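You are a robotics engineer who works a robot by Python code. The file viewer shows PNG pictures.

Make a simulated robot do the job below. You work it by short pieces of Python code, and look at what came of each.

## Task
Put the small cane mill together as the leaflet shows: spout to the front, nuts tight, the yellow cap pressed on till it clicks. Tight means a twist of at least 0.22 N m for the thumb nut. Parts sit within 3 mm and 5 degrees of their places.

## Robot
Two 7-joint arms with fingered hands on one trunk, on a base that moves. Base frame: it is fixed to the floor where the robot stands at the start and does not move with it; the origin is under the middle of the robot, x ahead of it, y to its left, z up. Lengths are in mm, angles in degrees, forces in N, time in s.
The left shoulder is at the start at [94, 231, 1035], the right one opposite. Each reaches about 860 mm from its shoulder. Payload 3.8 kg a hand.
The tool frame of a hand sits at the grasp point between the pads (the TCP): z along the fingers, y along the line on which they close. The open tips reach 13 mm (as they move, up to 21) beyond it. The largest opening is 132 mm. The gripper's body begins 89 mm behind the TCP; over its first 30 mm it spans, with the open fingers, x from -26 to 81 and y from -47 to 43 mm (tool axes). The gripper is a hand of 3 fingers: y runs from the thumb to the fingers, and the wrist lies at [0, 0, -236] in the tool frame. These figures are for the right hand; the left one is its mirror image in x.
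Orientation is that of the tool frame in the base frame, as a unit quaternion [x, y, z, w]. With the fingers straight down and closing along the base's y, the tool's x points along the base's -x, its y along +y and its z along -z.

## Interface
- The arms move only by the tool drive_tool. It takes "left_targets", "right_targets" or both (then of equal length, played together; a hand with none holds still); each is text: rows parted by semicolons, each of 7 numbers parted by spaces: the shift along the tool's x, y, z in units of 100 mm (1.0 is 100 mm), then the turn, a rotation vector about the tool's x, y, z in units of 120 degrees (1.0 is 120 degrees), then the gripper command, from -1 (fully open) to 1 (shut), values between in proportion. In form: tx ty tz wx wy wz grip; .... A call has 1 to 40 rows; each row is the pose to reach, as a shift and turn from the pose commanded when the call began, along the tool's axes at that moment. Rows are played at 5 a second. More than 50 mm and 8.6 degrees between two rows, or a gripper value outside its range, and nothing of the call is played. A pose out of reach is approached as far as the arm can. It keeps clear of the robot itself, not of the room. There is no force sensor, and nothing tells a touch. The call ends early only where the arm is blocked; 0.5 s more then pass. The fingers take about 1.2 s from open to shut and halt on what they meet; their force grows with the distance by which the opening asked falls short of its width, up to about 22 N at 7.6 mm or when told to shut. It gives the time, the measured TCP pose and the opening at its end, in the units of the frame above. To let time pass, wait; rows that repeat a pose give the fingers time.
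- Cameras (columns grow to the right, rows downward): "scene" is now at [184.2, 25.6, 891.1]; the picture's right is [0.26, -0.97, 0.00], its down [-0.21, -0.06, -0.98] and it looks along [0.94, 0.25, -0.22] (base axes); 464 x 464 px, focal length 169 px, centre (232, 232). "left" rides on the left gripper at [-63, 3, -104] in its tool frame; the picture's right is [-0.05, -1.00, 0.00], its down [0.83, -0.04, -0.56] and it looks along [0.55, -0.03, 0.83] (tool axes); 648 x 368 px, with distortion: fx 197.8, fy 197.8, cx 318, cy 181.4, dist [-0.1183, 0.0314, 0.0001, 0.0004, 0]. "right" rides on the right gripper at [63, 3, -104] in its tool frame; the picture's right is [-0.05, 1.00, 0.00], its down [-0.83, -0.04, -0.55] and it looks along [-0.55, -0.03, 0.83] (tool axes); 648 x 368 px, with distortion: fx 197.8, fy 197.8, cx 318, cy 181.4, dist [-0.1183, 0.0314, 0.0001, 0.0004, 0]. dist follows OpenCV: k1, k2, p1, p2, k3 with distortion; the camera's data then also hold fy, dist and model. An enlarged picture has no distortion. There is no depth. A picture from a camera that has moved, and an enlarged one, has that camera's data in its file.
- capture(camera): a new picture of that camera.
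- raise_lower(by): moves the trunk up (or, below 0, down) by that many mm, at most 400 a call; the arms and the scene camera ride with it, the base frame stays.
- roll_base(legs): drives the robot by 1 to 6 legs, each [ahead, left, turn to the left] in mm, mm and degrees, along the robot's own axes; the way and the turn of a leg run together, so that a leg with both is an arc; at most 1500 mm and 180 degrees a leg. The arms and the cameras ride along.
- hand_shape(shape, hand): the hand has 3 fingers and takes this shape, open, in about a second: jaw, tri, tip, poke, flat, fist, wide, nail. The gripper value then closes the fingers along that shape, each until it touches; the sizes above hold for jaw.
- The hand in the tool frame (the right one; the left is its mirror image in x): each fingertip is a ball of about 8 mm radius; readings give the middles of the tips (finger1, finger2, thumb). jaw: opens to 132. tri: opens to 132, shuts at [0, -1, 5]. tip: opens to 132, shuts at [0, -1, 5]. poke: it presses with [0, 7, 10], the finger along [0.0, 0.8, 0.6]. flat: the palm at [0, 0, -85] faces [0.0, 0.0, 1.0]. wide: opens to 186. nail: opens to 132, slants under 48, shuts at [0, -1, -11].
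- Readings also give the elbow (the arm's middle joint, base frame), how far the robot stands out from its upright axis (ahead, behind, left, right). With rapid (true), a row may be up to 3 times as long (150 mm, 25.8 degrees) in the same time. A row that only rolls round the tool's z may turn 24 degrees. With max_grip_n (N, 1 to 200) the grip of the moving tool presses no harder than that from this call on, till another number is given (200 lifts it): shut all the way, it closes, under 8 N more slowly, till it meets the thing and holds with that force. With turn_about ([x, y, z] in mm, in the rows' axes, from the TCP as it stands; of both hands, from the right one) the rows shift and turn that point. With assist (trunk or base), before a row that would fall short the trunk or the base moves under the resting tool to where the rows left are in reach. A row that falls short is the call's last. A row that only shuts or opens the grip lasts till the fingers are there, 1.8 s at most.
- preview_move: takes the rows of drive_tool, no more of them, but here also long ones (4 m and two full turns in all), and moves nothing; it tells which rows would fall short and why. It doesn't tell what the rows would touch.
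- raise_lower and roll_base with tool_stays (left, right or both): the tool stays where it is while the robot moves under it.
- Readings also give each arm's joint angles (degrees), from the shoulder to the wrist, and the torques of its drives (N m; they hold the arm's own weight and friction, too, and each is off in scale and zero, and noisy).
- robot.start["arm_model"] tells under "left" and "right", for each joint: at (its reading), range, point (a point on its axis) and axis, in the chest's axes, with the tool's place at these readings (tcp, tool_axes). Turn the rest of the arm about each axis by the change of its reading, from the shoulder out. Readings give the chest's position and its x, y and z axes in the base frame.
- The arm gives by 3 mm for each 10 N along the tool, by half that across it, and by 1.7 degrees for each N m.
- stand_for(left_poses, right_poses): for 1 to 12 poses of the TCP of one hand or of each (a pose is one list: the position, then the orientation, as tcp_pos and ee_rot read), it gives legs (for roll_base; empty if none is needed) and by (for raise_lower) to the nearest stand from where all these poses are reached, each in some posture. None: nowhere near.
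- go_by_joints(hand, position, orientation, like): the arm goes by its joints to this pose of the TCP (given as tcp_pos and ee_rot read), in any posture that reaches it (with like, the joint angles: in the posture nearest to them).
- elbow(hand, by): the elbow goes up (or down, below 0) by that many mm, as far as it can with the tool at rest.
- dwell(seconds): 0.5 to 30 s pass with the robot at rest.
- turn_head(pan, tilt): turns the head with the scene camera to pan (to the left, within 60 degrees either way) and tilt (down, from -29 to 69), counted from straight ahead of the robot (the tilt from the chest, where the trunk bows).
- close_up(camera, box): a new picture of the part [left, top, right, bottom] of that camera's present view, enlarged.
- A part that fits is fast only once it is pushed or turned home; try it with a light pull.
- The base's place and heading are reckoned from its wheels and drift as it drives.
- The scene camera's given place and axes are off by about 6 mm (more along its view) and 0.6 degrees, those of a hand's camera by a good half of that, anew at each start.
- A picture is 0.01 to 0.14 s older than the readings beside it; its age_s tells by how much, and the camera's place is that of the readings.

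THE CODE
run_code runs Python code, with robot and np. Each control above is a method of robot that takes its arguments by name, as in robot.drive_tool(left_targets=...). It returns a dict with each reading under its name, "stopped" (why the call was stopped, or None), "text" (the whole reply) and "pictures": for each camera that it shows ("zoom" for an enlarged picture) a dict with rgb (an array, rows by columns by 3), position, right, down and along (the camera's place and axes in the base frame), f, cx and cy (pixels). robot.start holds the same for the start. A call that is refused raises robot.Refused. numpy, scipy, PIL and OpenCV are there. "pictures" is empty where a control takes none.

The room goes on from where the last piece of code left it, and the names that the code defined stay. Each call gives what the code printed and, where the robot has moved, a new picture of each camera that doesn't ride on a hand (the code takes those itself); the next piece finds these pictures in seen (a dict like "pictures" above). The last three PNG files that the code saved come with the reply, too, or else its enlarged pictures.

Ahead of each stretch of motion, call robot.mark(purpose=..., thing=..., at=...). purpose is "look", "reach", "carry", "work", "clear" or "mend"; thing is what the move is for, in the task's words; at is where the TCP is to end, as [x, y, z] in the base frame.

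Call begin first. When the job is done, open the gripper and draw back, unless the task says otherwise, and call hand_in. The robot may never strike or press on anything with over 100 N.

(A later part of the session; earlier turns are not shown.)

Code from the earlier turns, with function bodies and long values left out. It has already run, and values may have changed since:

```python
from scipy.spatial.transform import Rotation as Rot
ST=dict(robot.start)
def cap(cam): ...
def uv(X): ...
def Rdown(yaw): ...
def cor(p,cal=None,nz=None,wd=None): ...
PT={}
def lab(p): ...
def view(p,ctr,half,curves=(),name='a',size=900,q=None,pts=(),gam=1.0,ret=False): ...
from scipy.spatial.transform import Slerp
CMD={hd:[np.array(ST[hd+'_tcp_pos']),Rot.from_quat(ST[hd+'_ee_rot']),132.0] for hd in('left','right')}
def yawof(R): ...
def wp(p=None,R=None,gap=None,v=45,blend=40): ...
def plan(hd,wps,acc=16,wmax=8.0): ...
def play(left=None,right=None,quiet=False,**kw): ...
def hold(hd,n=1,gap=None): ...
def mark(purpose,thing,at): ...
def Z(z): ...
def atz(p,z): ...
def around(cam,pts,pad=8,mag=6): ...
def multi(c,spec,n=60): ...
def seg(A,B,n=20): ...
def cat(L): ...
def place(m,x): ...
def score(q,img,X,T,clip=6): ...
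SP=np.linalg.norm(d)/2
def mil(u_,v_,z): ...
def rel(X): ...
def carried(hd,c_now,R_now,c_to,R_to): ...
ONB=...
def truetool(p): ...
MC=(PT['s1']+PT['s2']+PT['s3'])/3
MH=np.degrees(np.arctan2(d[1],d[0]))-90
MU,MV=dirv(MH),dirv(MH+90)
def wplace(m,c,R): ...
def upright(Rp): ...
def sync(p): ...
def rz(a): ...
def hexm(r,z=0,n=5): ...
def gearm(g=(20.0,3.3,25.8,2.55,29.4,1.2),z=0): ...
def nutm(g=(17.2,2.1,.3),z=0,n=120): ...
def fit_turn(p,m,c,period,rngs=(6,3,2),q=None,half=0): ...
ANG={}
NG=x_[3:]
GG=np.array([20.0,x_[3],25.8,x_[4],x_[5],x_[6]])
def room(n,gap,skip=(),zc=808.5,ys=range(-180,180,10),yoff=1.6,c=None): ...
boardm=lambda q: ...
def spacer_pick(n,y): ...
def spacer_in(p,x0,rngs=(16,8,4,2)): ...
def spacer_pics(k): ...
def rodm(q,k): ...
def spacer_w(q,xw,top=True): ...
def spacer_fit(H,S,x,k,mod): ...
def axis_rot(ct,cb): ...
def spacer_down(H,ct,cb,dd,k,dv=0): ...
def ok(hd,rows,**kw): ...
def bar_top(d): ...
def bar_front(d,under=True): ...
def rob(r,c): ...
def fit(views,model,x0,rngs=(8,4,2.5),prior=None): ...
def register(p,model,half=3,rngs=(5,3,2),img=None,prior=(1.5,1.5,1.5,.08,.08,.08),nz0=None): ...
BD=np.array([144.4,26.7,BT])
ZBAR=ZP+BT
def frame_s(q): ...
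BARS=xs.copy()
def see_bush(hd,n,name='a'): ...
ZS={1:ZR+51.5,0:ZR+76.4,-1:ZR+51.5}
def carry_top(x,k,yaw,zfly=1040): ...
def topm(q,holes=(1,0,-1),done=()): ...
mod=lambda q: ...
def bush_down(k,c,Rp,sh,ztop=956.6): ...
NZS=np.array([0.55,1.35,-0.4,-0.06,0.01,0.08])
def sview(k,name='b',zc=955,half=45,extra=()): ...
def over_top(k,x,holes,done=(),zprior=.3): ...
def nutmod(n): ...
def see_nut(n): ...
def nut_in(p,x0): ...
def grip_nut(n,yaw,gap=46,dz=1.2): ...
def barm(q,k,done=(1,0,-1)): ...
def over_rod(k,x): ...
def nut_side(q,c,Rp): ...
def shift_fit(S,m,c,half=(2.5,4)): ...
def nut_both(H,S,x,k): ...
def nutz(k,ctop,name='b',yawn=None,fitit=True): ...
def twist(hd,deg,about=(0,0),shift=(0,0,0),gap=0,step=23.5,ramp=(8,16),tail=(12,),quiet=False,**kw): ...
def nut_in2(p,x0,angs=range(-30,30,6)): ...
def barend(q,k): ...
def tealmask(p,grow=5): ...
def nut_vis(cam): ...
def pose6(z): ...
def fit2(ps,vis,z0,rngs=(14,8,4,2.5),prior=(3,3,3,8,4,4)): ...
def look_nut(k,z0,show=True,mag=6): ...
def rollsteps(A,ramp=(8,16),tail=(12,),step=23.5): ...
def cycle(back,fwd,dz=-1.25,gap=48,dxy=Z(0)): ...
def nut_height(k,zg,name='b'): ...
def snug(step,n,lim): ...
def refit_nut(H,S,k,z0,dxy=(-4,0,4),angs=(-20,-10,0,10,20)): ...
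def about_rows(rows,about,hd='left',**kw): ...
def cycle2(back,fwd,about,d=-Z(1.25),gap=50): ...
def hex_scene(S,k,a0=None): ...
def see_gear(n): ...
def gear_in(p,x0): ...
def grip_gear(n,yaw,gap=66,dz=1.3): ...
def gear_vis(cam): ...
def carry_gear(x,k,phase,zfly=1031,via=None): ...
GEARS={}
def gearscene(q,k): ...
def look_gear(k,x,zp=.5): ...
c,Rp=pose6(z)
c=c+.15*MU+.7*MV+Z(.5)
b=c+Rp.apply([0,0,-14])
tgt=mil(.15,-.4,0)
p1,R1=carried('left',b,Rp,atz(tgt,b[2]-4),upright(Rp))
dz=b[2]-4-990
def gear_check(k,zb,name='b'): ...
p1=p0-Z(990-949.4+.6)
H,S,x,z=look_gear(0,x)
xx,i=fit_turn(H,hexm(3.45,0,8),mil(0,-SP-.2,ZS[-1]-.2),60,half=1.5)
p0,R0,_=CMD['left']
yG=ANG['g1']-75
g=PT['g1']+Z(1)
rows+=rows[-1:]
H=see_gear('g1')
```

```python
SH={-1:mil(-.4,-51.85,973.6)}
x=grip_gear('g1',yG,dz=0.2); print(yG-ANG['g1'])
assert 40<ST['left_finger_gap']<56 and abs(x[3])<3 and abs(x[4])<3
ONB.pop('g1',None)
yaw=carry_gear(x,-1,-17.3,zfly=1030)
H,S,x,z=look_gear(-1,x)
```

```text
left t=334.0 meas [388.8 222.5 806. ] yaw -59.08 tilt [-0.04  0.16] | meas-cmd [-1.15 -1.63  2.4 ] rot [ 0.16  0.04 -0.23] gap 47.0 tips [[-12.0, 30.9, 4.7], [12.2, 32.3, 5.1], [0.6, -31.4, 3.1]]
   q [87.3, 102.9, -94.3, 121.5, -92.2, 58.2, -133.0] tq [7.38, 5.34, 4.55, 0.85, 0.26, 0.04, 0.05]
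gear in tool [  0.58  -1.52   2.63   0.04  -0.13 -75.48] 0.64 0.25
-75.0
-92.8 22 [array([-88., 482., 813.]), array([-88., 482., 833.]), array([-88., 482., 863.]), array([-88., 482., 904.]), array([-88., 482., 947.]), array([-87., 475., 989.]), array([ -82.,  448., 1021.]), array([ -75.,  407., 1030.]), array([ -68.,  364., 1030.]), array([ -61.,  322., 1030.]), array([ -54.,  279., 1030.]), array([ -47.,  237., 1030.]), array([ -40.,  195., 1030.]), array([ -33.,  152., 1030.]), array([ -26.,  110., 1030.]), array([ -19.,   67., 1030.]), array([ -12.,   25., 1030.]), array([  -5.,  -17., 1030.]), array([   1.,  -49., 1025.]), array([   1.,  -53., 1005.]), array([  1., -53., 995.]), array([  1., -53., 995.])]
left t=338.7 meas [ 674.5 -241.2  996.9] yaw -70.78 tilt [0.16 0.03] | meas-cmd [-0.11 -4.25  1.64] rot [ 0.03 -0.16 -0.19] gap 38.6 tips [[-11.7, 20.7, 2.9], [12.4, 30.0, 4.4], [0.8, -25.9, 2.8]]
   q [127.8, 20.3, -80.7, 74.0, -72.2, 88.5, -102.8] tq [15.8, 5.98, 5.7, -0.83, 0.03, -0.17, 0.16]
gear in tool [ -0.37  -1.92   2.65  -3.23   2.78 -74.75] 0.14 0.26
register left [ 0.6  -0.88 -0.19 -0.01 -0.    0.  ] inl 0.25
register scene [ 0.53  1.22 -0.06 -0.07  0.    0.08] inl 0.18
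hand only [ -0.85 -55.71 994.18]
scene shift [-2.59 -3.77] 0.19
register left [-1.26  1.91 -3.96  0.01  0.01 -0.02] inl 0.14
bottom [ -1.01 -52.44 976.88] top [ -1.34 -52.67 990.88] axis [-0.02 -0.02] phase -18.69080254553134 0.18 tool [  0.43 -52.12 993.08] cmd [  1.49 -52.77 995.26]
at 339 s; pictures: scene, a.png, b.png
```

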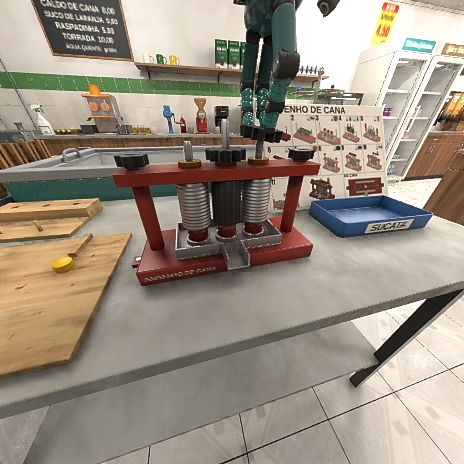

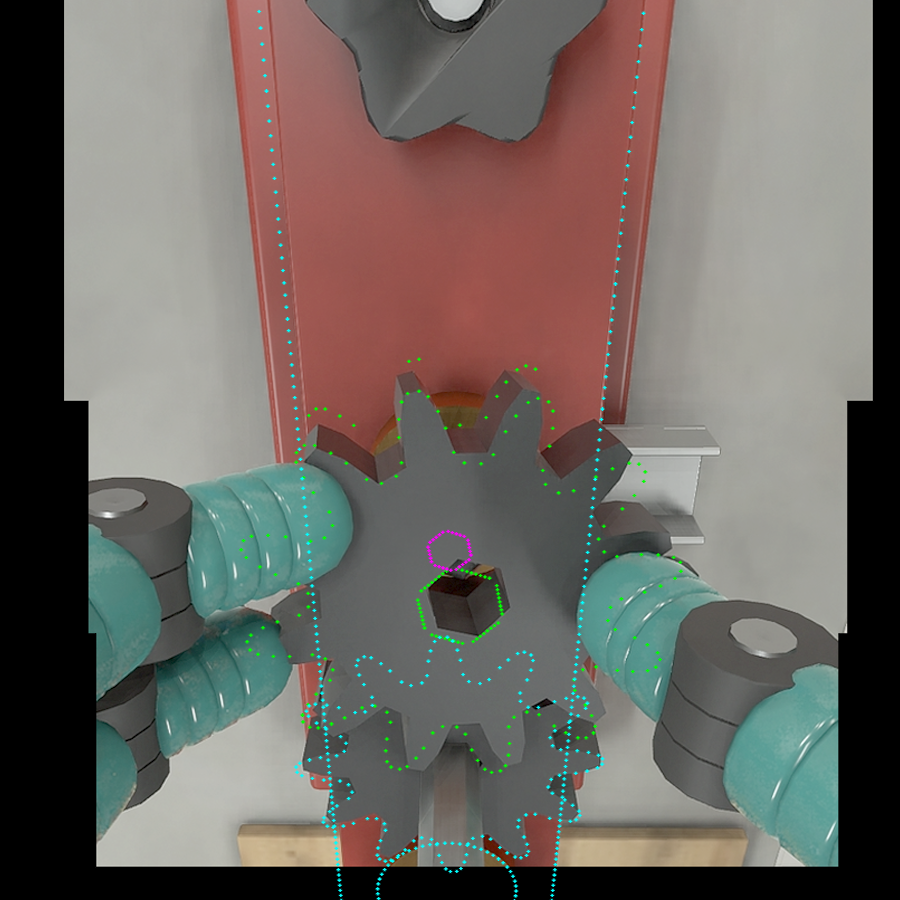

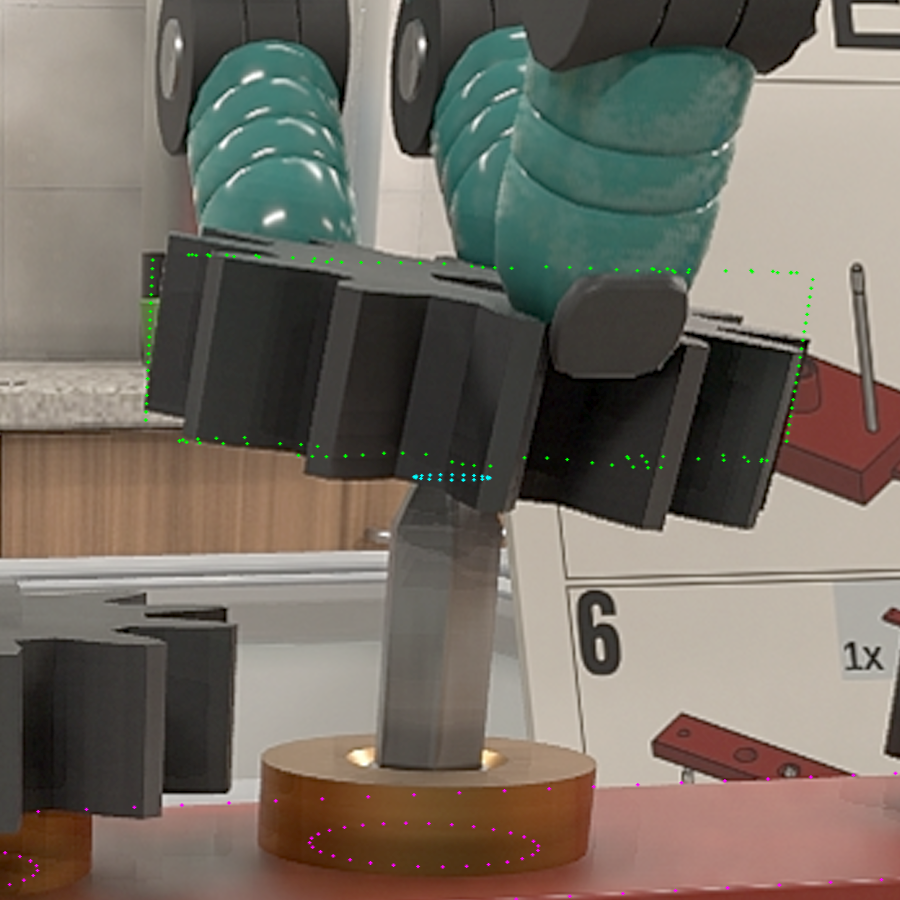

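```python
t0=ST['time']
NUTR=[*mil(.15,-125.1,959.3),-218.9]
def scn(q):
    L_,W_,T_=BD; X,T=place(gearm(GG),GEARS[0]); k_=(rel(X.mean(0))[1]-(X-MC)@MV)<8
    return cat([place(cat([seg([s_*W_,-110,0],[s_*W_,-62,0],60) for s_ in(1,-1)]),BARS),place(nutm(NG),NUTR),(X[k_],T[k_])])
H['nz']=None
register(H,scn,half=3,prior=(2,2,1.5,.06,.06,.1))
view(H,mil(0,-SP-15,970),70,[scn(cor(H)),place(hexm(3.5),[*SH[-1],MH-19])],'a',gam=.6,size=1100)
print(rel(truetool(H)[0])); cap('left'); print(t0,ST['time'],ST['left_fingertips'],ST['left_finger_gap'])
```

```text
register left [ 0.53 -0.76  0.2  -0.02 -0.02 -0.03] inl 0.46
[  1.11 -55.35 997.2 ]
338.7 338.7 [[-11.7, 20.7, 2.9], [12.4, 30.0, 4.4], [0.8, -25.9, 2.8]] 38.6
at 339 s; pictures: a.png
```

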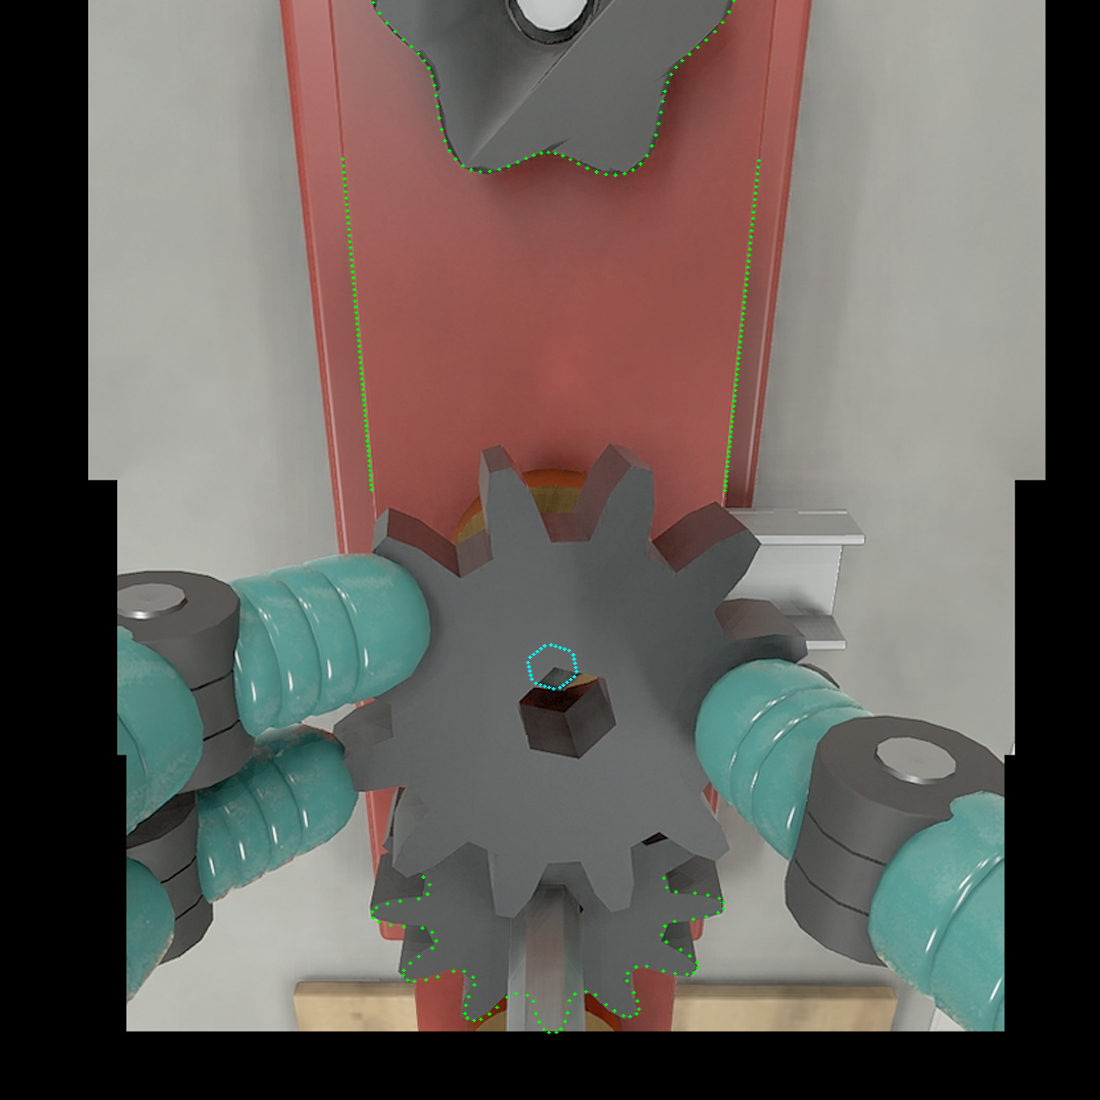

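```python
H6=around('left',[mil(a,-SP+b,985) for a in(-34,34) for b in(-34,34)],4,6); H6['nz']=H['nz']
q=cor(H6); cands=[]; m=cat([gearm(GG),hexm(6.15,0,12)])
def z_from(u_,v_,z_,ph,tu,tv):
    ax=np.cross([0,0,1.],MU*tu+MV*tv); return np.array([*mil(u_,v_,z_),MH+ph,ax[0],ax[1]])
for u_ in(-4,-3,-2,-1,0):
  for v_ in(-56,-55,-54,-53,-52):
    for z_ in(986,988,990):
      for ph in(-20,-17,-14,-11):
        for tu in(-6,-2,2):
          for tv in(-11,-8):
            zz=z_from(u_,v_,z_,ph,tu,tv); cands.append((score(q,lab(H6),*wplace(m,*pose6(zz))),len(cands),zz))
cands.sort(key=lambda t:-t[0]); best=None
for s_,_,zz in cands[:5]:
    z,i,ms=fit2([H6,S],gear_vis,zz,rngs=(16,10,6,4,2.5)); print(round(s_,2),rel(z[:3]),z[3]-MH,z[4:],i['inl'])
    if best is None or i['inl']>best[1]['inl']: best=(z,i,ms)
z,i,ms=best; c,Rp=pose6(z); print('bottom',rel(c+Rp.apply([0,0,-14])),'top',rel(c),'axis',Rp.apply([0,0,1])@np.array([MU,MV]).T,'phase',(z[3]-MH+30)%60-30)
P,R=truetool(H6); print('tips',[rel(P+R.apply(t)) for t in ST['left_fingertips']],'in gear frame',[Rp.inv().apply(P+R.apply(t)-c) for t in ST['left_fingertips']])
view(H6,c,40,[ms[0],wplace(hexm(6.15,-14,8),c,Rp),place(hexm(3.5),[*SH[-1],MH-19])],'a',gam=.6)
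view(S,mil(0,-SP,975),42,[ms[1],multi(SH[-1],[(3.5,0)],20),wplace(hexm(6.15,-14,8),c,Rp)],'b',gam=.6)
view(H6,c,9,[wplace(hexm(6.15,-14,8),c,Rp),place(hexm(3.5),[*SH[-1],MH-19])],'c',gam=.45,size=700)
```

```text
3.77 [ -1.95 -53.67 988.99] -15.572217151962757 [ 8.32 -3.35] 0.56
3.7 [ -1.95 -53.66 988.98] -15.564955313338686 [ 8.3 -3.3] 0.56
3.68 [ -1.95 -53.66 988.98] -15.575056733430966 [ 8.34 -3.34] 0.55
3.65 [ -1.95 -53.68 989.01] -15.582946767130728 [ 8.35 -3.39] 0.57
3.61 [ -1.95 -53.66 988.99] -15.56514986023916 [ 8.3  -3.31] 0.54
bottom [ -0.42 -52.11 975.18] top [ -1.95 -53.68 989.01] axis [-0.11 -0.11] phase -15.582946767130728
tips [array([ 21.16, -68.12, 994.29]), array([ 31.73, -44.54, 992.87]), array([-24.71, -53.17, 994.38])] in gear frame [array([26.5 , -7.04,  4.3 ]), array([30.1 , 18.06, -0.89]), array([-21.56,  -4.72,   7.73])]
at 339 s; pictures: a.png, b.png, c.png
```

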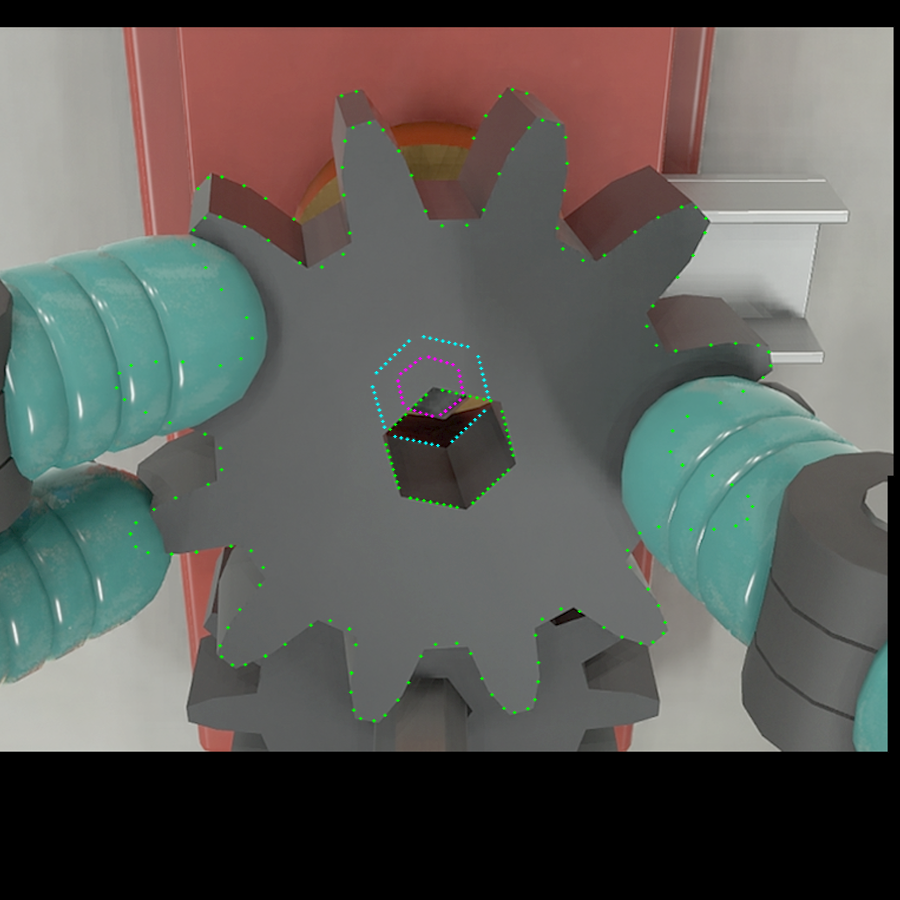

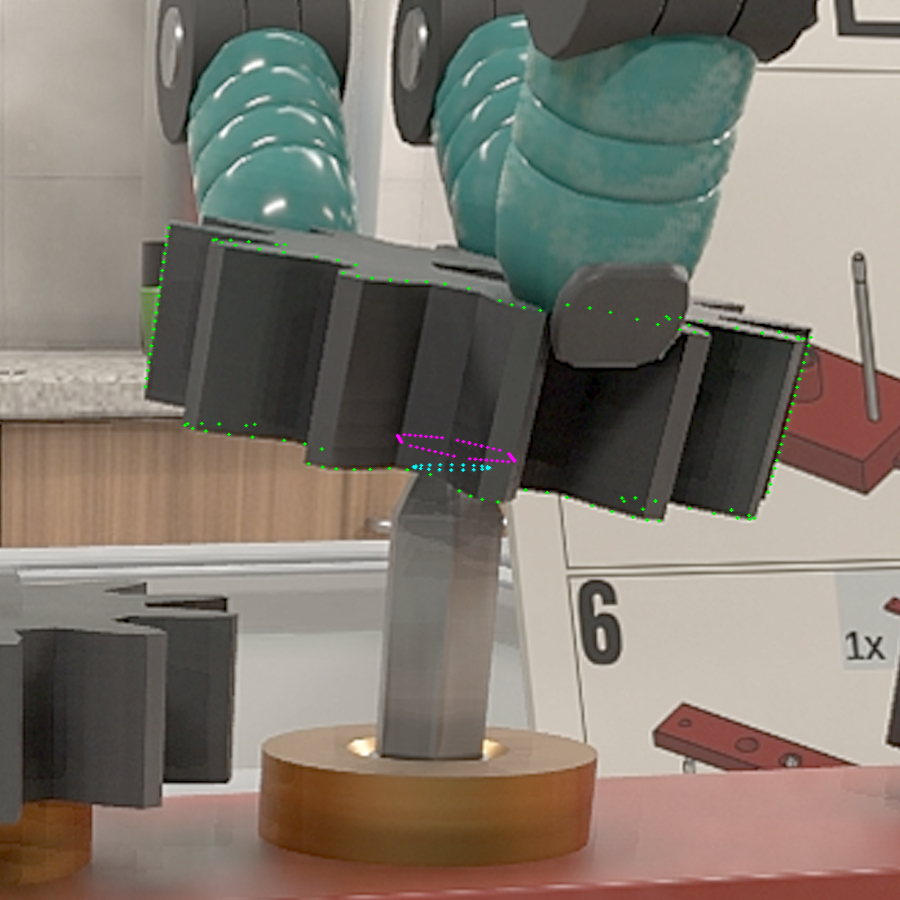

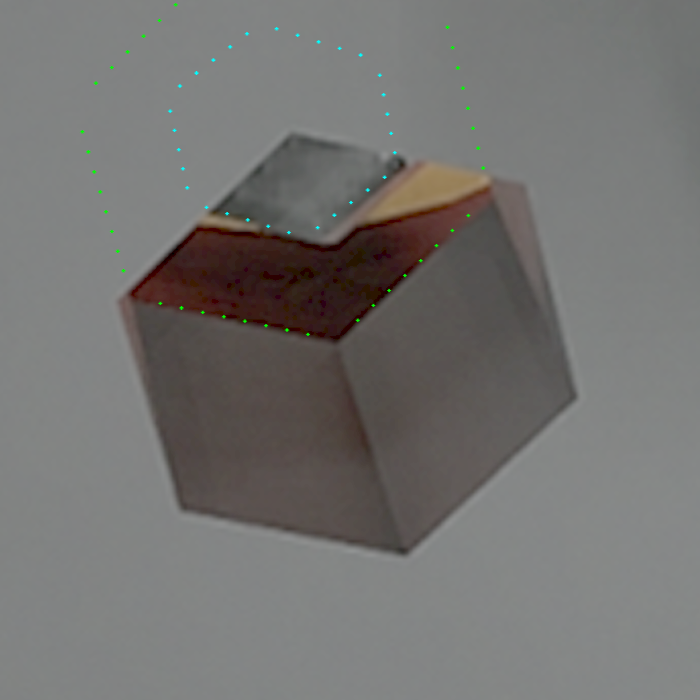

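```python
sync(H6); b=c+Rp.apply([0,0,-14]); Rt=rz(MH-17.0); sl=Slerp([0,1],Rot.concatenate([Rp,Rt]))
rows=[]
for f_,zb in((.08,974.2),(.25,972.6),(.5,971.2),(.75,969.9),(.93,968.4),(1,966.5),(1,964.5),(1,963.5)):
    p_,R_=carried('left',b,Rp,atz(SH[-1],zb),sl(f_)); rows.append((p_,R_,0))
mark('mend','gear',rows[-1][0]); ok('left',rows); play(left=rows)
def look_gear2(k,z0,model):
    c0=np.array(z0[:3])
    H=around('left',[mil(a,k*SP+b,ZBAR) for a in(-32,32) for b in(-70,50)]+[c0+[a,b,0] for a in(-32,32) for b in(-32,32)],4,4)
    register(H,model,half=3,prior=(2,2,1.2,.06,.06,.1))
    S=around('scene',[mil(0,k*SP+j,zz) for j in(-60,60) for zz in(925,c0[2]+15)],4)
    register(S,lambda q:place(bar_front(BD,False),BARS),half=0,rngs=(6,3,2),prior=(.3,.3,1,.03,.03,.03),nz0=NZS)
    best=None
    for dz in(0,-3,3):
        z,i,ms=fit2([H,S],gear_vis,np.array(z0)+[0,0,dz,0,0,0],rngs=(14,8,4,2.5))
        if best is None or i['inl']>best[1]['inl']: best=(z,i,ms)
    z,i,ms=best; c,Rp=pose6(z); P,R=truetool(H)
    print('bottom',rel(c+Rp.apply([0,0,-14])),'top',rel(c),'axis',Rp.apply([0,0,1])@np.array([MU,MV]).T,'phase',(z[3]-MH+30)%60-30,i['inl'],'tool',rel(P),'cmd',rel(CMD['left'][0]))
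    print('tips in gear frame',[Rp.inv().apply(P+R.apply(t)-c) for t in ST['left_fingertips']])
    view(H,mil(0,k*SP-5,c[2]-5),62,[ms[0],model(cor(H))],'a',gam=.6)
    view(S,mil(0,k*SP,c[2]-12),45,[ms[1],place(bar_front(BD,False),BARS)],'b',gam=.6); return H,S,z
H,S,z=look_gear2(-1,[*atz(SH[-1],977.5),MH-17,0,0],scn)
```

```text
sync left [ 0.61 -2.53  1.94] [ 0.19  0.   -0.26] -> [-0.03 -0.02 -0.03]
left t=340.7 meas [ 675.2 -234.3  986.1] yaw -71.53 tilt [-3.34 -8.31] | meas-cmd [-1.27  1.82  0.66] rot [-0.04 -0.19  0.18] gap 38.6 tips [[-11.7, 20.7, 2.9], [12.4, 30.0, 4.4], [0.8, -25.9, 2.8]]
   q [122.6, 23.4, -77.9, 74.2, -69.6, 85.8, -107.6] tq [16.33, 5.47, 5.53, -0.91, 0.11, 0.02, 0.05]
register left [-0.69 -0.38 -1.44  0.01 -0.    0.01] inl 0.39
register scene [ 0.55  1.34 -0.14 -0.06  0.    0.08] inl 0.14
bottom [ -0.42 -50.54 963.58] top [ -0.34 -50.58 977.58] axis [ 0.01 -0.  ] phase -16.603498894829208 0.52 tool [  3.48 -51.21 985.12] cmd [  3.53 -52.7  985.44]
tips in gear frame [array([26.32, -6.91,  4.15]), array([29.99, 18.18, -1.01]), array([-21.78,  -4.53,   7.1 ])]
at 341 s; pictures: scene, a.png, b.png
```

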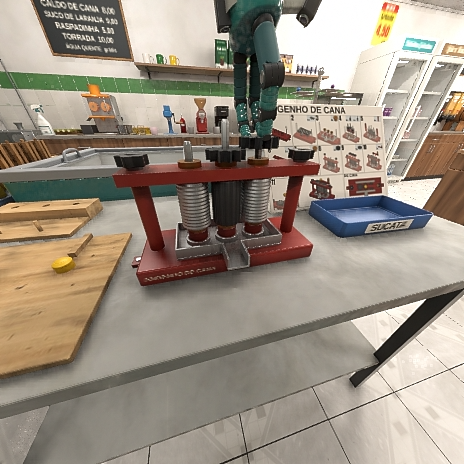

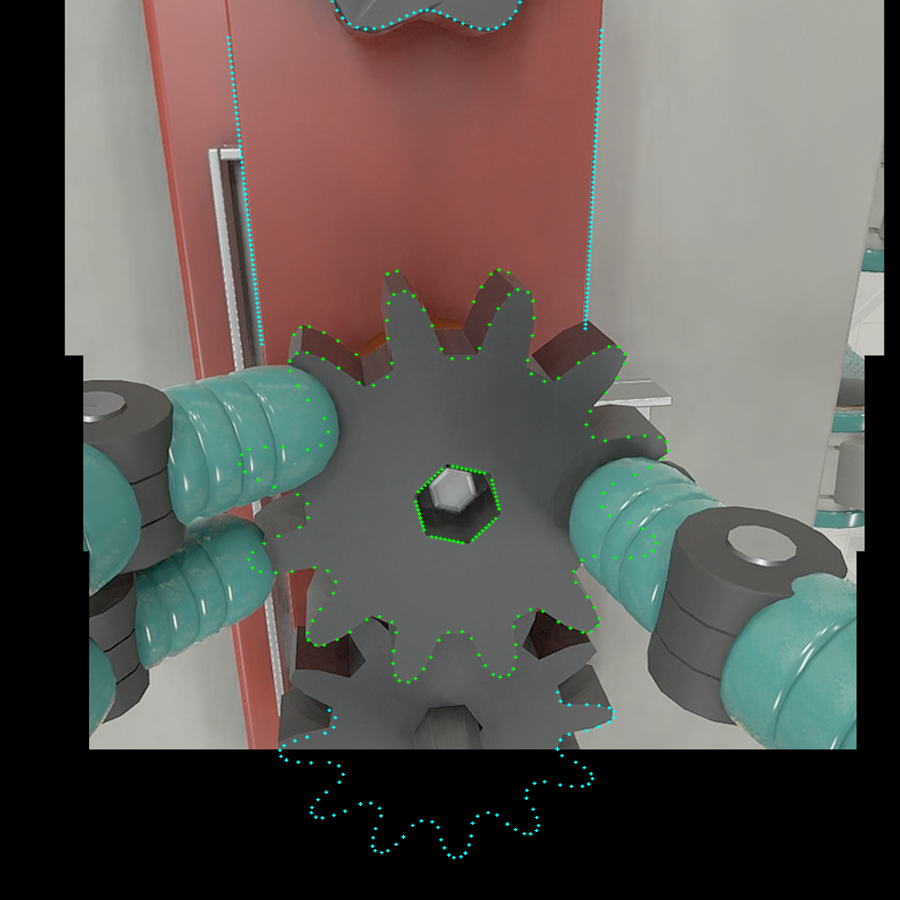

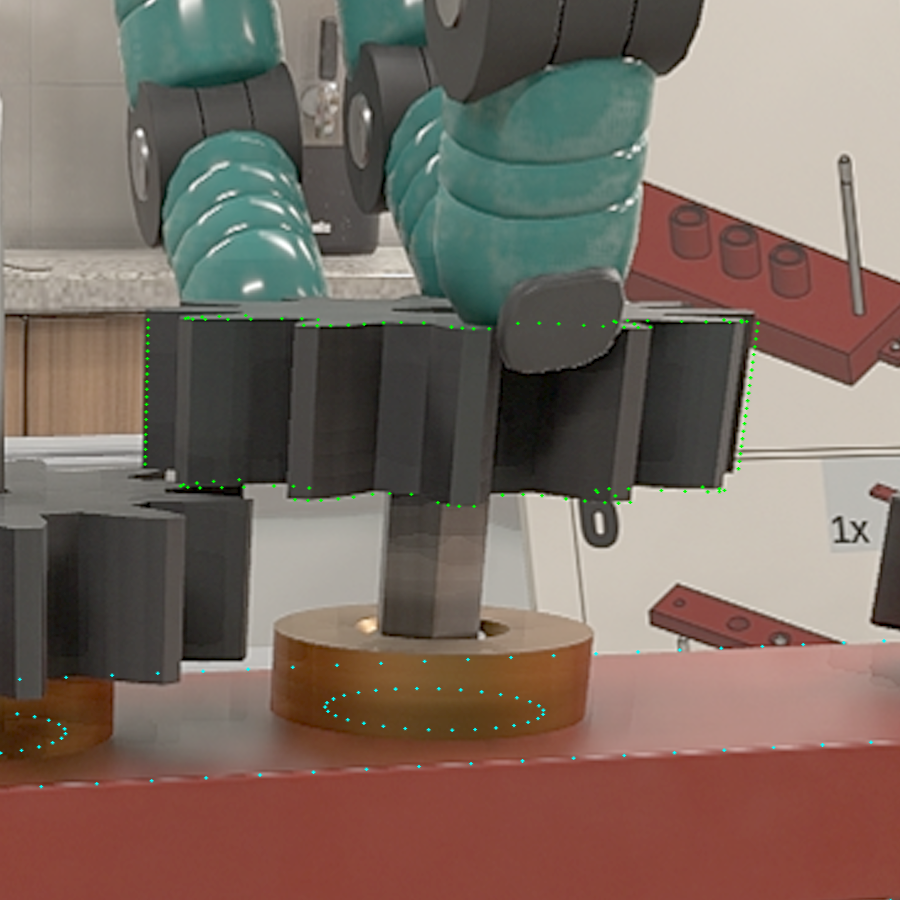

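```python
p0,R0,_=CMD['left']; p1=p0-.8*MV-Z(2); p2=p1-Z(963.6-2-949.3+.4)
mark('carry','gear',p2)
play(left=plan('left',[wp(p1,R0,0,v=2,blend=.5),wp(p2,R0,0,v=4)]))
H,S,z=look_gear2(-1,[*atz(SH[-1],963.4),MH-17,0,0],scn)
```

```text
left t=341.9 meas [ 675.6 -236.5  971.4] yaw -71.63 tilt [-3.37 -8.14] | meas-cmd [-1.17  0.36  0.66] rot [ 0.12 -0.18  0.08] gap 38.6 tips [[-11.7, 20.7, 2.9], [12.4, 30.0, 4.4], [0.8, -25.9, 2.8]]
   q [121.4, 23.0, -78.5, 74.6, -70.6, 84.6, -107.4] tq [16.9, 5.58, 6.55, -0.37, 0.32, -0.17, 0.11]
register left [-0.53  0.4  -1.33 -0.01 -0.    0.01] inl 0.34
register scene [ 0.52  1.36 -0.   -0.07  0.01  0.08] inl 0.15
bottom [ -0.18 -51.34 949.04] top [ -0.06 -51.39 963.04] axis [ 0.01 -0.  ] phase -16.60691863151671 0.42 tool [  3.71 -51.95 970.48] cmd [  3.53 -53.5  970.74]
tips in gear frame [array([26.24, -6.84,  4.12]), array([29.91, 18.23, -1.1 ]), array([-21.87,  -4.47,   6.96])]
at 342 s; pictures: scene, a.png, b.png
```

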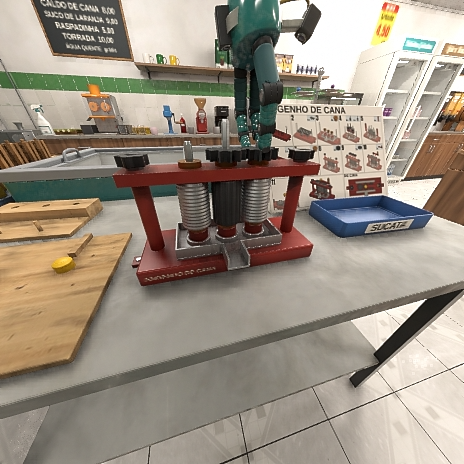

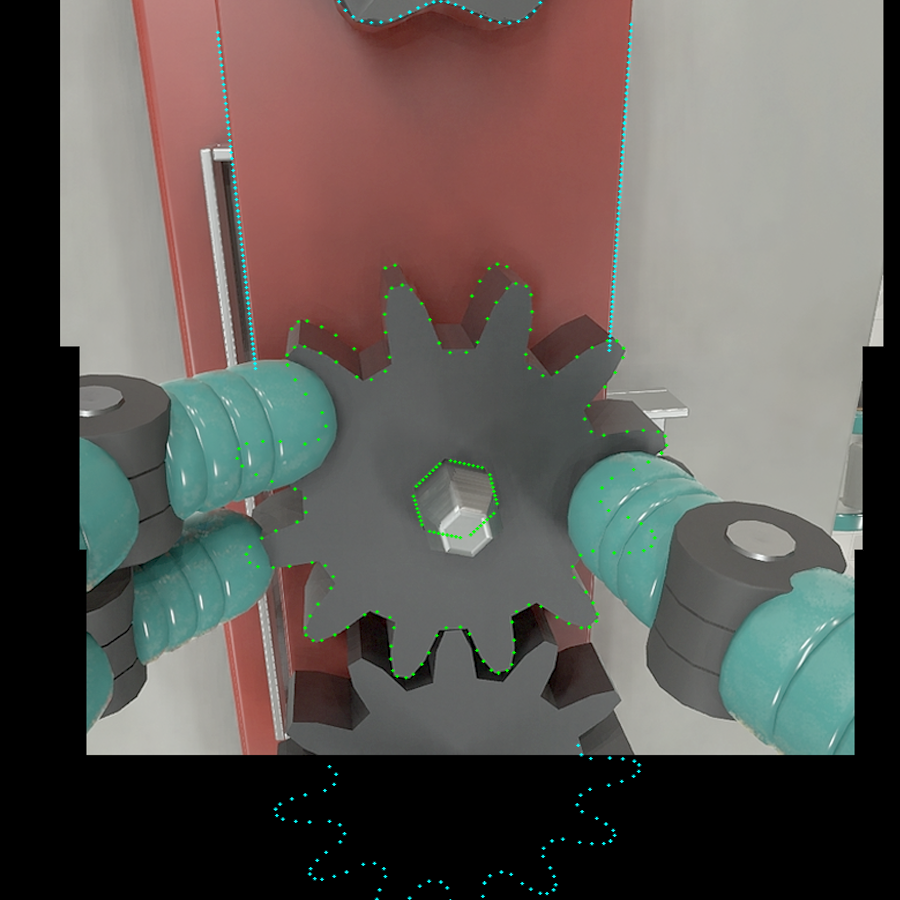

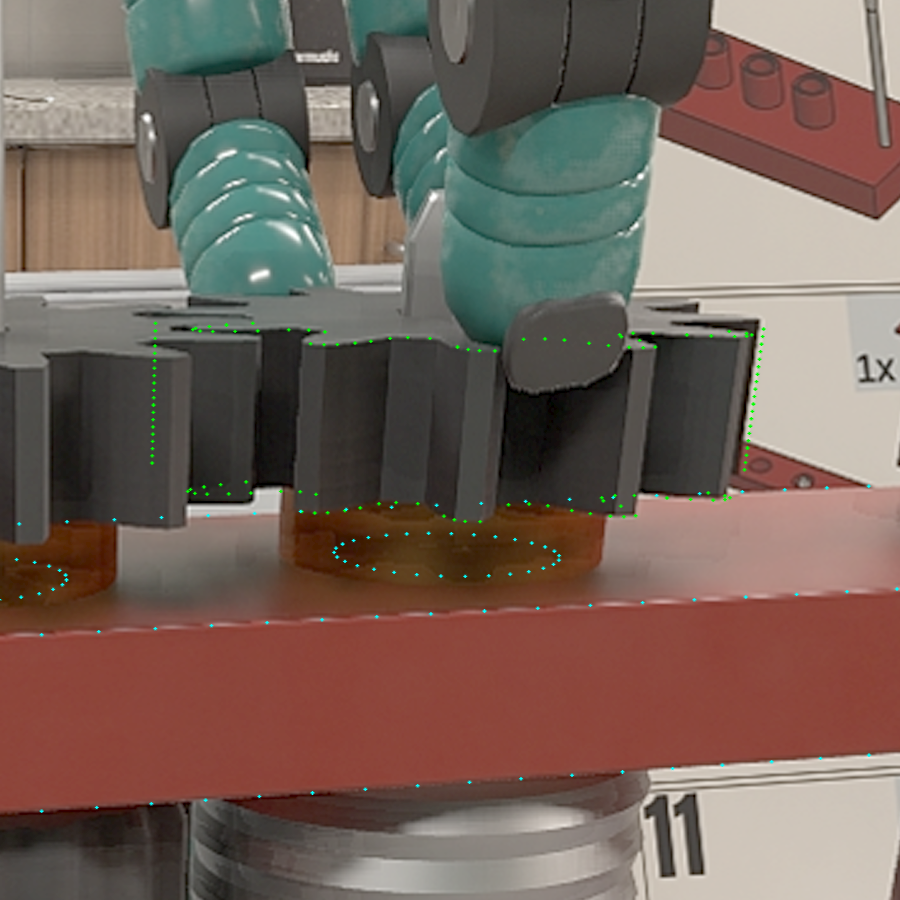

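```python
sync(H); GEARS[-1]=[*mil(-.1,-51.5,963.3),z[3]]
p0,R0,_=CMD['left']; mark('clear','gear',p0+Z(55))
play(left=[(p0+Z(1.5),R0,52),(p0+Z(5),R0,64)],quiet=True)
yG=ANG['g2']-11.8; RG=Rdown(yG)*Rot.from_euler('x',-2,degrees=True); g=PT['g2']-Rdown(yG).apply([-1.3,-.1,0])
mark('reach','gear',g)
rows=plan('left',[wp(atz(p0,995),R0,64,v=30,blend=6),wp(atz(p0,1026),None,None,blend=18),wp(mil(-20,60,1026),None,None,blend=40),wp(mil(-55,290,990),None,None,blend=90),wp(atz(g,925),RG,66,blend=40),wp(atz(g,848),RG,66,v=35)],wmax=8.4)
rows+=rows[-1:]
print(len(rows),[(np.round(rel(r[0])),round(yawof(r[1])-MH)) for r in rows]); room('g2',66,zc=800,ys=[-20,-15,-12,-8],yoff=0); ok('left',rows); play(left=rows)
H=see_gear('g2')
```

```text
sync left [-0.42  1.51 -0.27] [ 0.15 -0.17  0.1 ] -> [ 0.01 -0.01  0.01]
17 [(array([  4., -52., 988.]), -94), (array([   4.,  -52., 1015.]), -91), (array([  -3.,  -18., 1026.]), -83), (array([ -13.,   25., 1026.]), -76), (array([ -21.,   68., 1024.]), -69), (array([ -28.,  111., 1018.]), -62), (array([ -34.,  154., 1011.]), -55), (array([ -41.,  197., 1005.]), -48), (array([-47., 240., 998.]), -41), (array([-53., 282., 987.]), -34), (array([-57., 322., 970.]), -27), (array([-60., 360., 948.]), -19), (array([-63., 390., 921.]), -12), (array([-63., 398., 888.]), -12), (array([-63., 398., 860.]), -12), (array([-63., 398., 848.]), -12), (array([-63., 398., 848.]), -12)]
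g2 without () -20:17 -15:20 -12:22 -8:25
left t=346.5 meas [444.6 157.1 849.8] yaw 9.53 tilt [-0.4   2.04] | meas-cmd [0.22 0.78 1.8 ] rot [ 0.06  0.07 -0.4 ] gap 65.2 tips [[-12.4, 40.9, 6.3], [11.8, 40.5, 5.8], [0.0, -42.1, 4.5]]
   q [100.3, 93.3, -95.3, 126.1, -91.8, 68.3, -48.6] tq [9.42, 3.95, 4.94, 1.19, 0.06, -0.09, 0.12]
register left [ 0.08  0.83 -0.58  0.   -0.    0.  ] inl 0.68
[ 0. -0.  0. -0.] 0.66
sync left [0.62 2.39 0.95] [-0.01  0.24 -0.39] -> [ 0.03  0.03 -0.07]
at 346 s; pictures: scene, a.png
```

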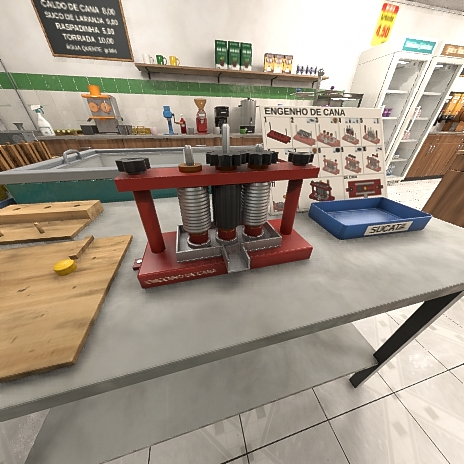

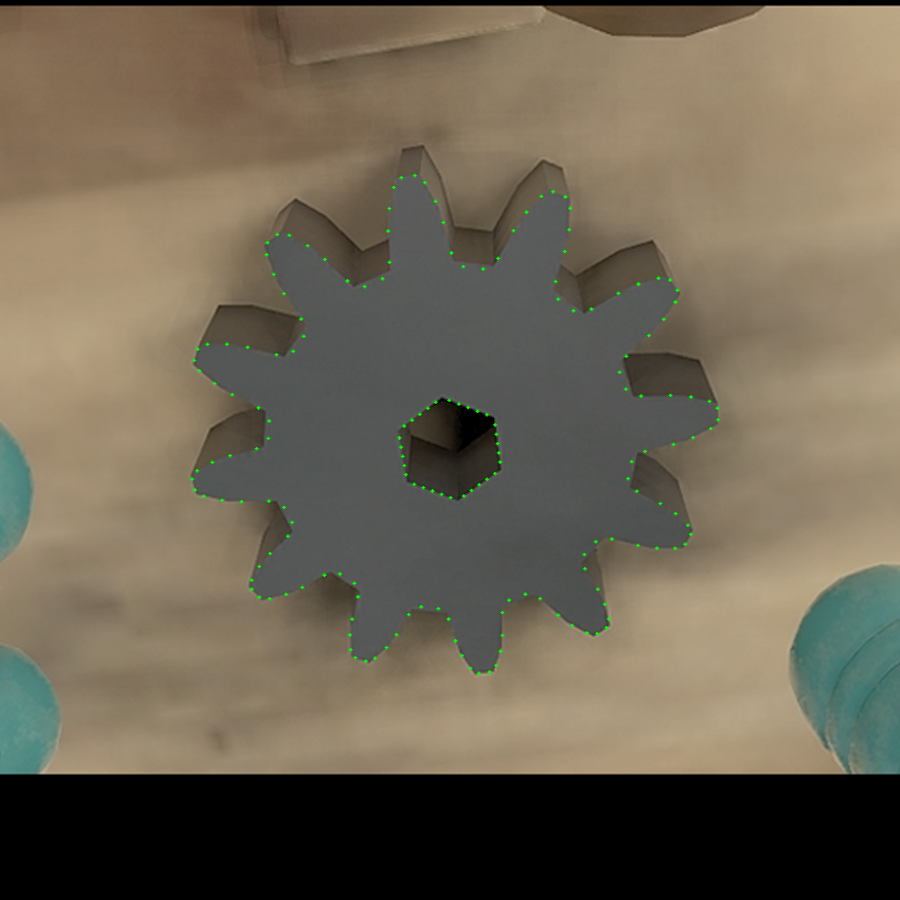

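```python
g=atz(g,802.8)
play(left=plan('left',[wp(g+Z(18),RG,66,v=20,blend=6),wp(g+Z(4),RG,66,v=14,blend=1),wp(g,RG,66,v=4)]))
play(left=hold('left',1,0))
G=around('left',[PT['g2']+[a,b,0] for a in(-32,32) for b in(-32,32)],3,4)
x,m,q=gear_in(G,[-1.3,0,1,2,0,-11.8]); view(G,x[:3],48,[m],'a',q=q,gam=.6)
def tips_depth(x):
    R=Rot.from_rotvec([x[3],x[4],0],degrees=True); return [np.round(R.inv().apply(np.array(t)-x[:3]),1) for t in ST['left_fingertips']]
print(tips_depth(x))
```

```text
left t=347.7 meas [443.4 153.4 803.4] yaw 9.98 tilt [-0.26  1.7 ] | meas-cmd [-0.98 -2.92  0.6 ] rot [-0.27 -0.08  0.05] gap 64.9 tips [[-12.4, 40.9, 6.3], [11.8, 40.5, 5.8], [0.0, -40.8, 3.9]]
   q [94.8, 89.7, -96.9, 124.5, -97.7, 63.3, -45.3] tq [7.98, 3.91, 4.02, 1.39, -0.14, -0.23, 0.11]
left t=349.4 meas [444.7 151.5 804.9] yaw 9.98 tilt [-0.25  1.59] | meas-cmd [ 0.32 -4.82  2.1 ] rot [-0.38 -0.09  0.05] gap 50.0 tips [[-12.7, 37.0, 5.5], [11.6, 30.3, 4.7], [0.0, -34.3, 4.3]]
   q [94.8, 89.8, -96.9, 124.6, -97.5, 63.0, -45.4] tq [7.64, 4.42, 3.38, 0.08, -0.31, 0.33, 0.12]
gear in tool [ -2.8   -0.14   1.48   1.48  -0.02 -11.12] 0.72 0.27
[array([-9.9, 37.2,  3.1]), array([14.4, 30.5,  2.4]), array([  2.8, -34.1,   3.7])]
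at 349 s; pictures: scene, a.png
```

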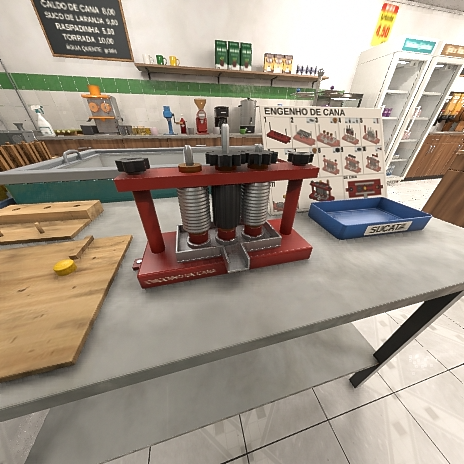

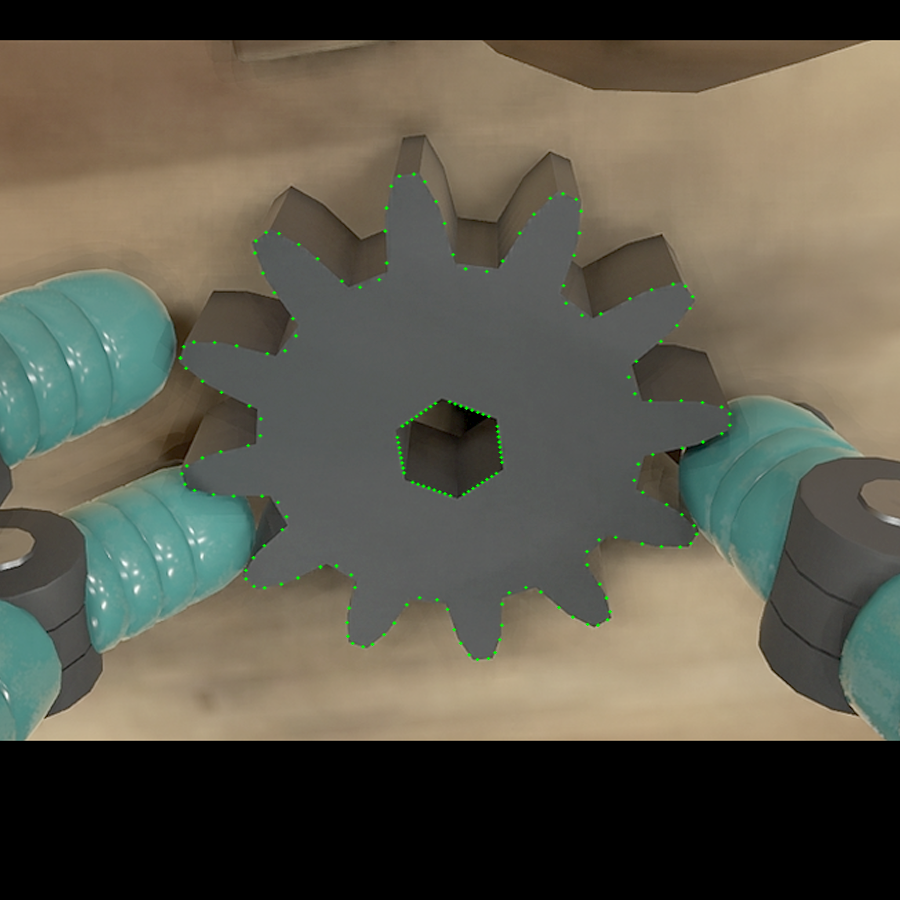

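```python
p0,R0,_=CMD['left']; mark('carry','gear',mil(0,SP,965.5))
play(left=[(p0+Z(1.5),R0,0),(p0+Z(3),R0,0),(p0+Z(5),R0,0)])
G=around('left',[PT['g2']+[a,b,0] for a in(-32,32) for b in(-32,32)],3,4)
x,m,q=gear_in(G,x); view(G,x[:3],48,[m],'a',q=q,gam=.6); print(tips_depth(x))
```

```text
left t=350.5 meas [444.3 153.4 806.8] yaw 9.99 tilt [-0.41  2.03] | meas-cmd [-0.08 -2.92 -1.  ] rot [0.07 0.06 0.06] gap 45.2 tips [[-12.2, 33.9, 5.5], [11.7, 26.3, 5.3], [0.4, -30.2, 3.3]]
   q [95.1, 89.9, -96.7, 124.8, -97.5, 63.9, -45.2] tq [10.26, 5.02, 5.55, 1.49, 0.15, -0.01, 0.08]
gear in tool [ -2.02  -0.2    0.86   1.87  -0.26 -10.78] 0.64 0.23
[array([-10.2,  34.2,   3.6]), array([13.7, 26.6,  3.5]), array([  2.4, -29.9,   3.4])]
at 351 s; pictures: scene, a.png
```

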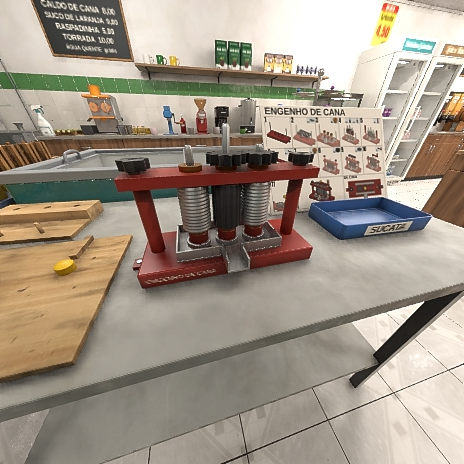

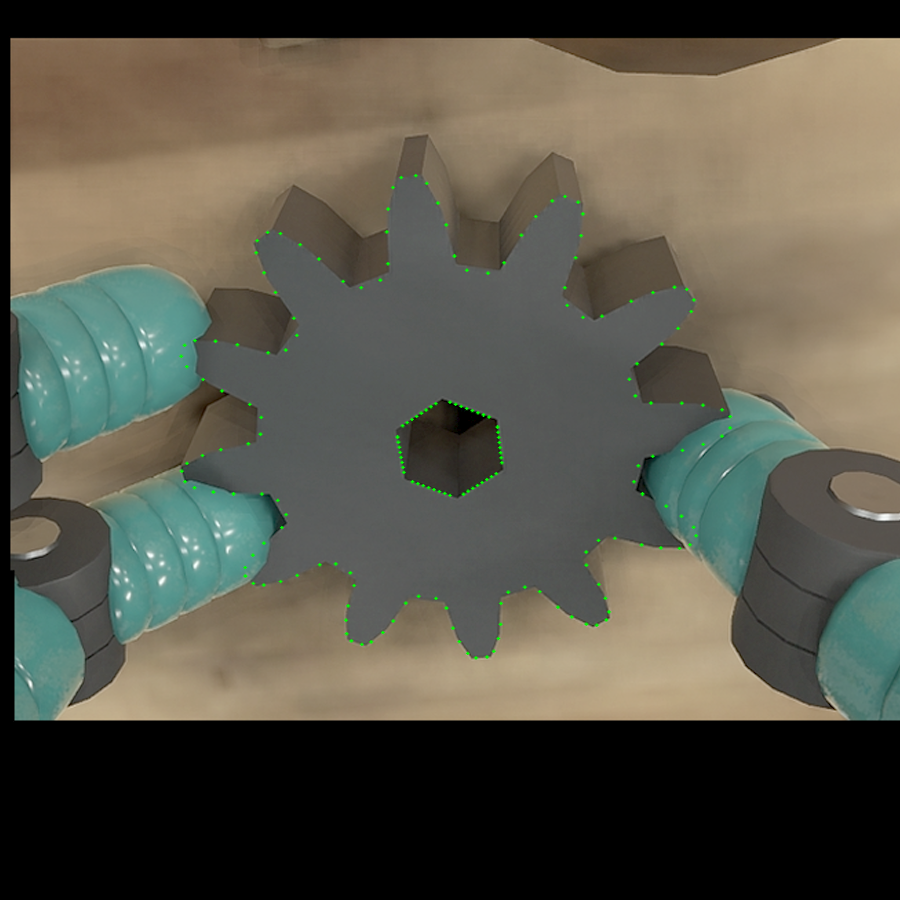

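```python
ONB.pop('g2',None)
p0,R0,_=CMD['left']; dl=(MH-17.2-60)-(yawof(R0)-x[5]); R1=rz(dl)*R0; t=mil(0.1,SP-.4,ZS[1]+6+14)-R1.apply(x[:3]); print(dl)
rows=plan('left',[wp(atz(p0,890),R0,0,v=35,blend=10),wp(atz(p0,975),None,0,blend=60),wp(mil(-20,170,1004),None,0,blend=50),wp(atz(t,1004),R1,0,blend=14),wp(t,R1,0,v=25)],acc=13); rows+=rows[-1:]
print(len(rows),[np.round(rel(r[0])) for r in rows]); ok('left',rows); play(left=rows)
def scnL(q):
    L_,W_,T_=BD; X,T=place(gearm(GG),GEARS[0]); k_=((X-MC)@MV)<12
    return cat([place(cat([seg([s_*W_,-20,0],[s_*W_,140,0],100) for s_ in(1,-1)]),BARS),(X[k_],T[k_])])
H,S,z=look_gear2(1,[*mil(0.1,SP-.4,ZS[1]+20.5),MH-17.2,0,0],scnL)
xx,i=fit_turn(H,gearm(GG),np.array(GEARS[0][:3]),30); print('middle gear',rel(xx[:3]),(xx[3]-MH+15)%30-15,i['inl'])
view(S,mil(0,SP,975),40,[wplace(hexm(6.15,-14,8),*pose6(z)),multi(mil(0,SP-.4,ZS[1]),[(3.5,0)],20)],'c',gam=.6)
```

```text
-75.72708174635177
16 [array([-63., 398., 818.]), array([-63., 398., 841.]), array([-63., 398., 874.]), array([-63., 398., 911.]), array([-63., 395., 953.]), array([-58., 372., 977.]), array([-50., 329., 984.]), array([-42., 286., 989.]), array([-34., 243., 995.]), array([ -26.,  200., 1000.]), array([ -18.,  156., 1003.]), array([ -10.,  112., 1004.]), array([  -4.,   78., 1004.]), array([  -0.,   55., 1003.]), array([  0.,  53., 994.]), array([  0.,  53., 994.])]
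left t=354.2 meas [ 632.2 -140.9  995.5] yaw -65.76 tilt [1.7  0.95] | meas-cmd [-1.15 -1.73  1.  ] rot [0.12 0.12 0.04] gap 44.9 tips [[-12.2, 33.9, 5.5], [11.7, 26.3, 5.3], [0.4, -30.2, 3.3]]
   q [123.5, 39.2, -80.6, 96.2, -74.9, 86.9, -95.2] tq [15.93, 4.77, 6.51, -1.15, 0.13, -0.12, 0.14]
register left [-0.12  0.94 -1.17  0.   -0.    0.02] inl 0.29
register scene [ 0.53  1.45 -0.26 -0.06  0.01  0.08] inl 0.1
bottom [ -0.35  51.42 979.47] top [ -0.41  51.38 993.47] axis [-0. -0.] phase -17.156484062120892 0.51 tool [ -0.5   53.36 994.38] cmd [  0.2   53.35 994.5 ]
tips in gear frame [array([35.5 ,  1.59, -3.63]), array([20.44, 21.65, -3.57]), array([-29.21,  -7.66,  -3.28])]
middle gear [ -0.07  -0.04 963.3 ] 0.6397351220429783 0.49
at 354 s; pictures: scene, a.png, b.png, c.png
```

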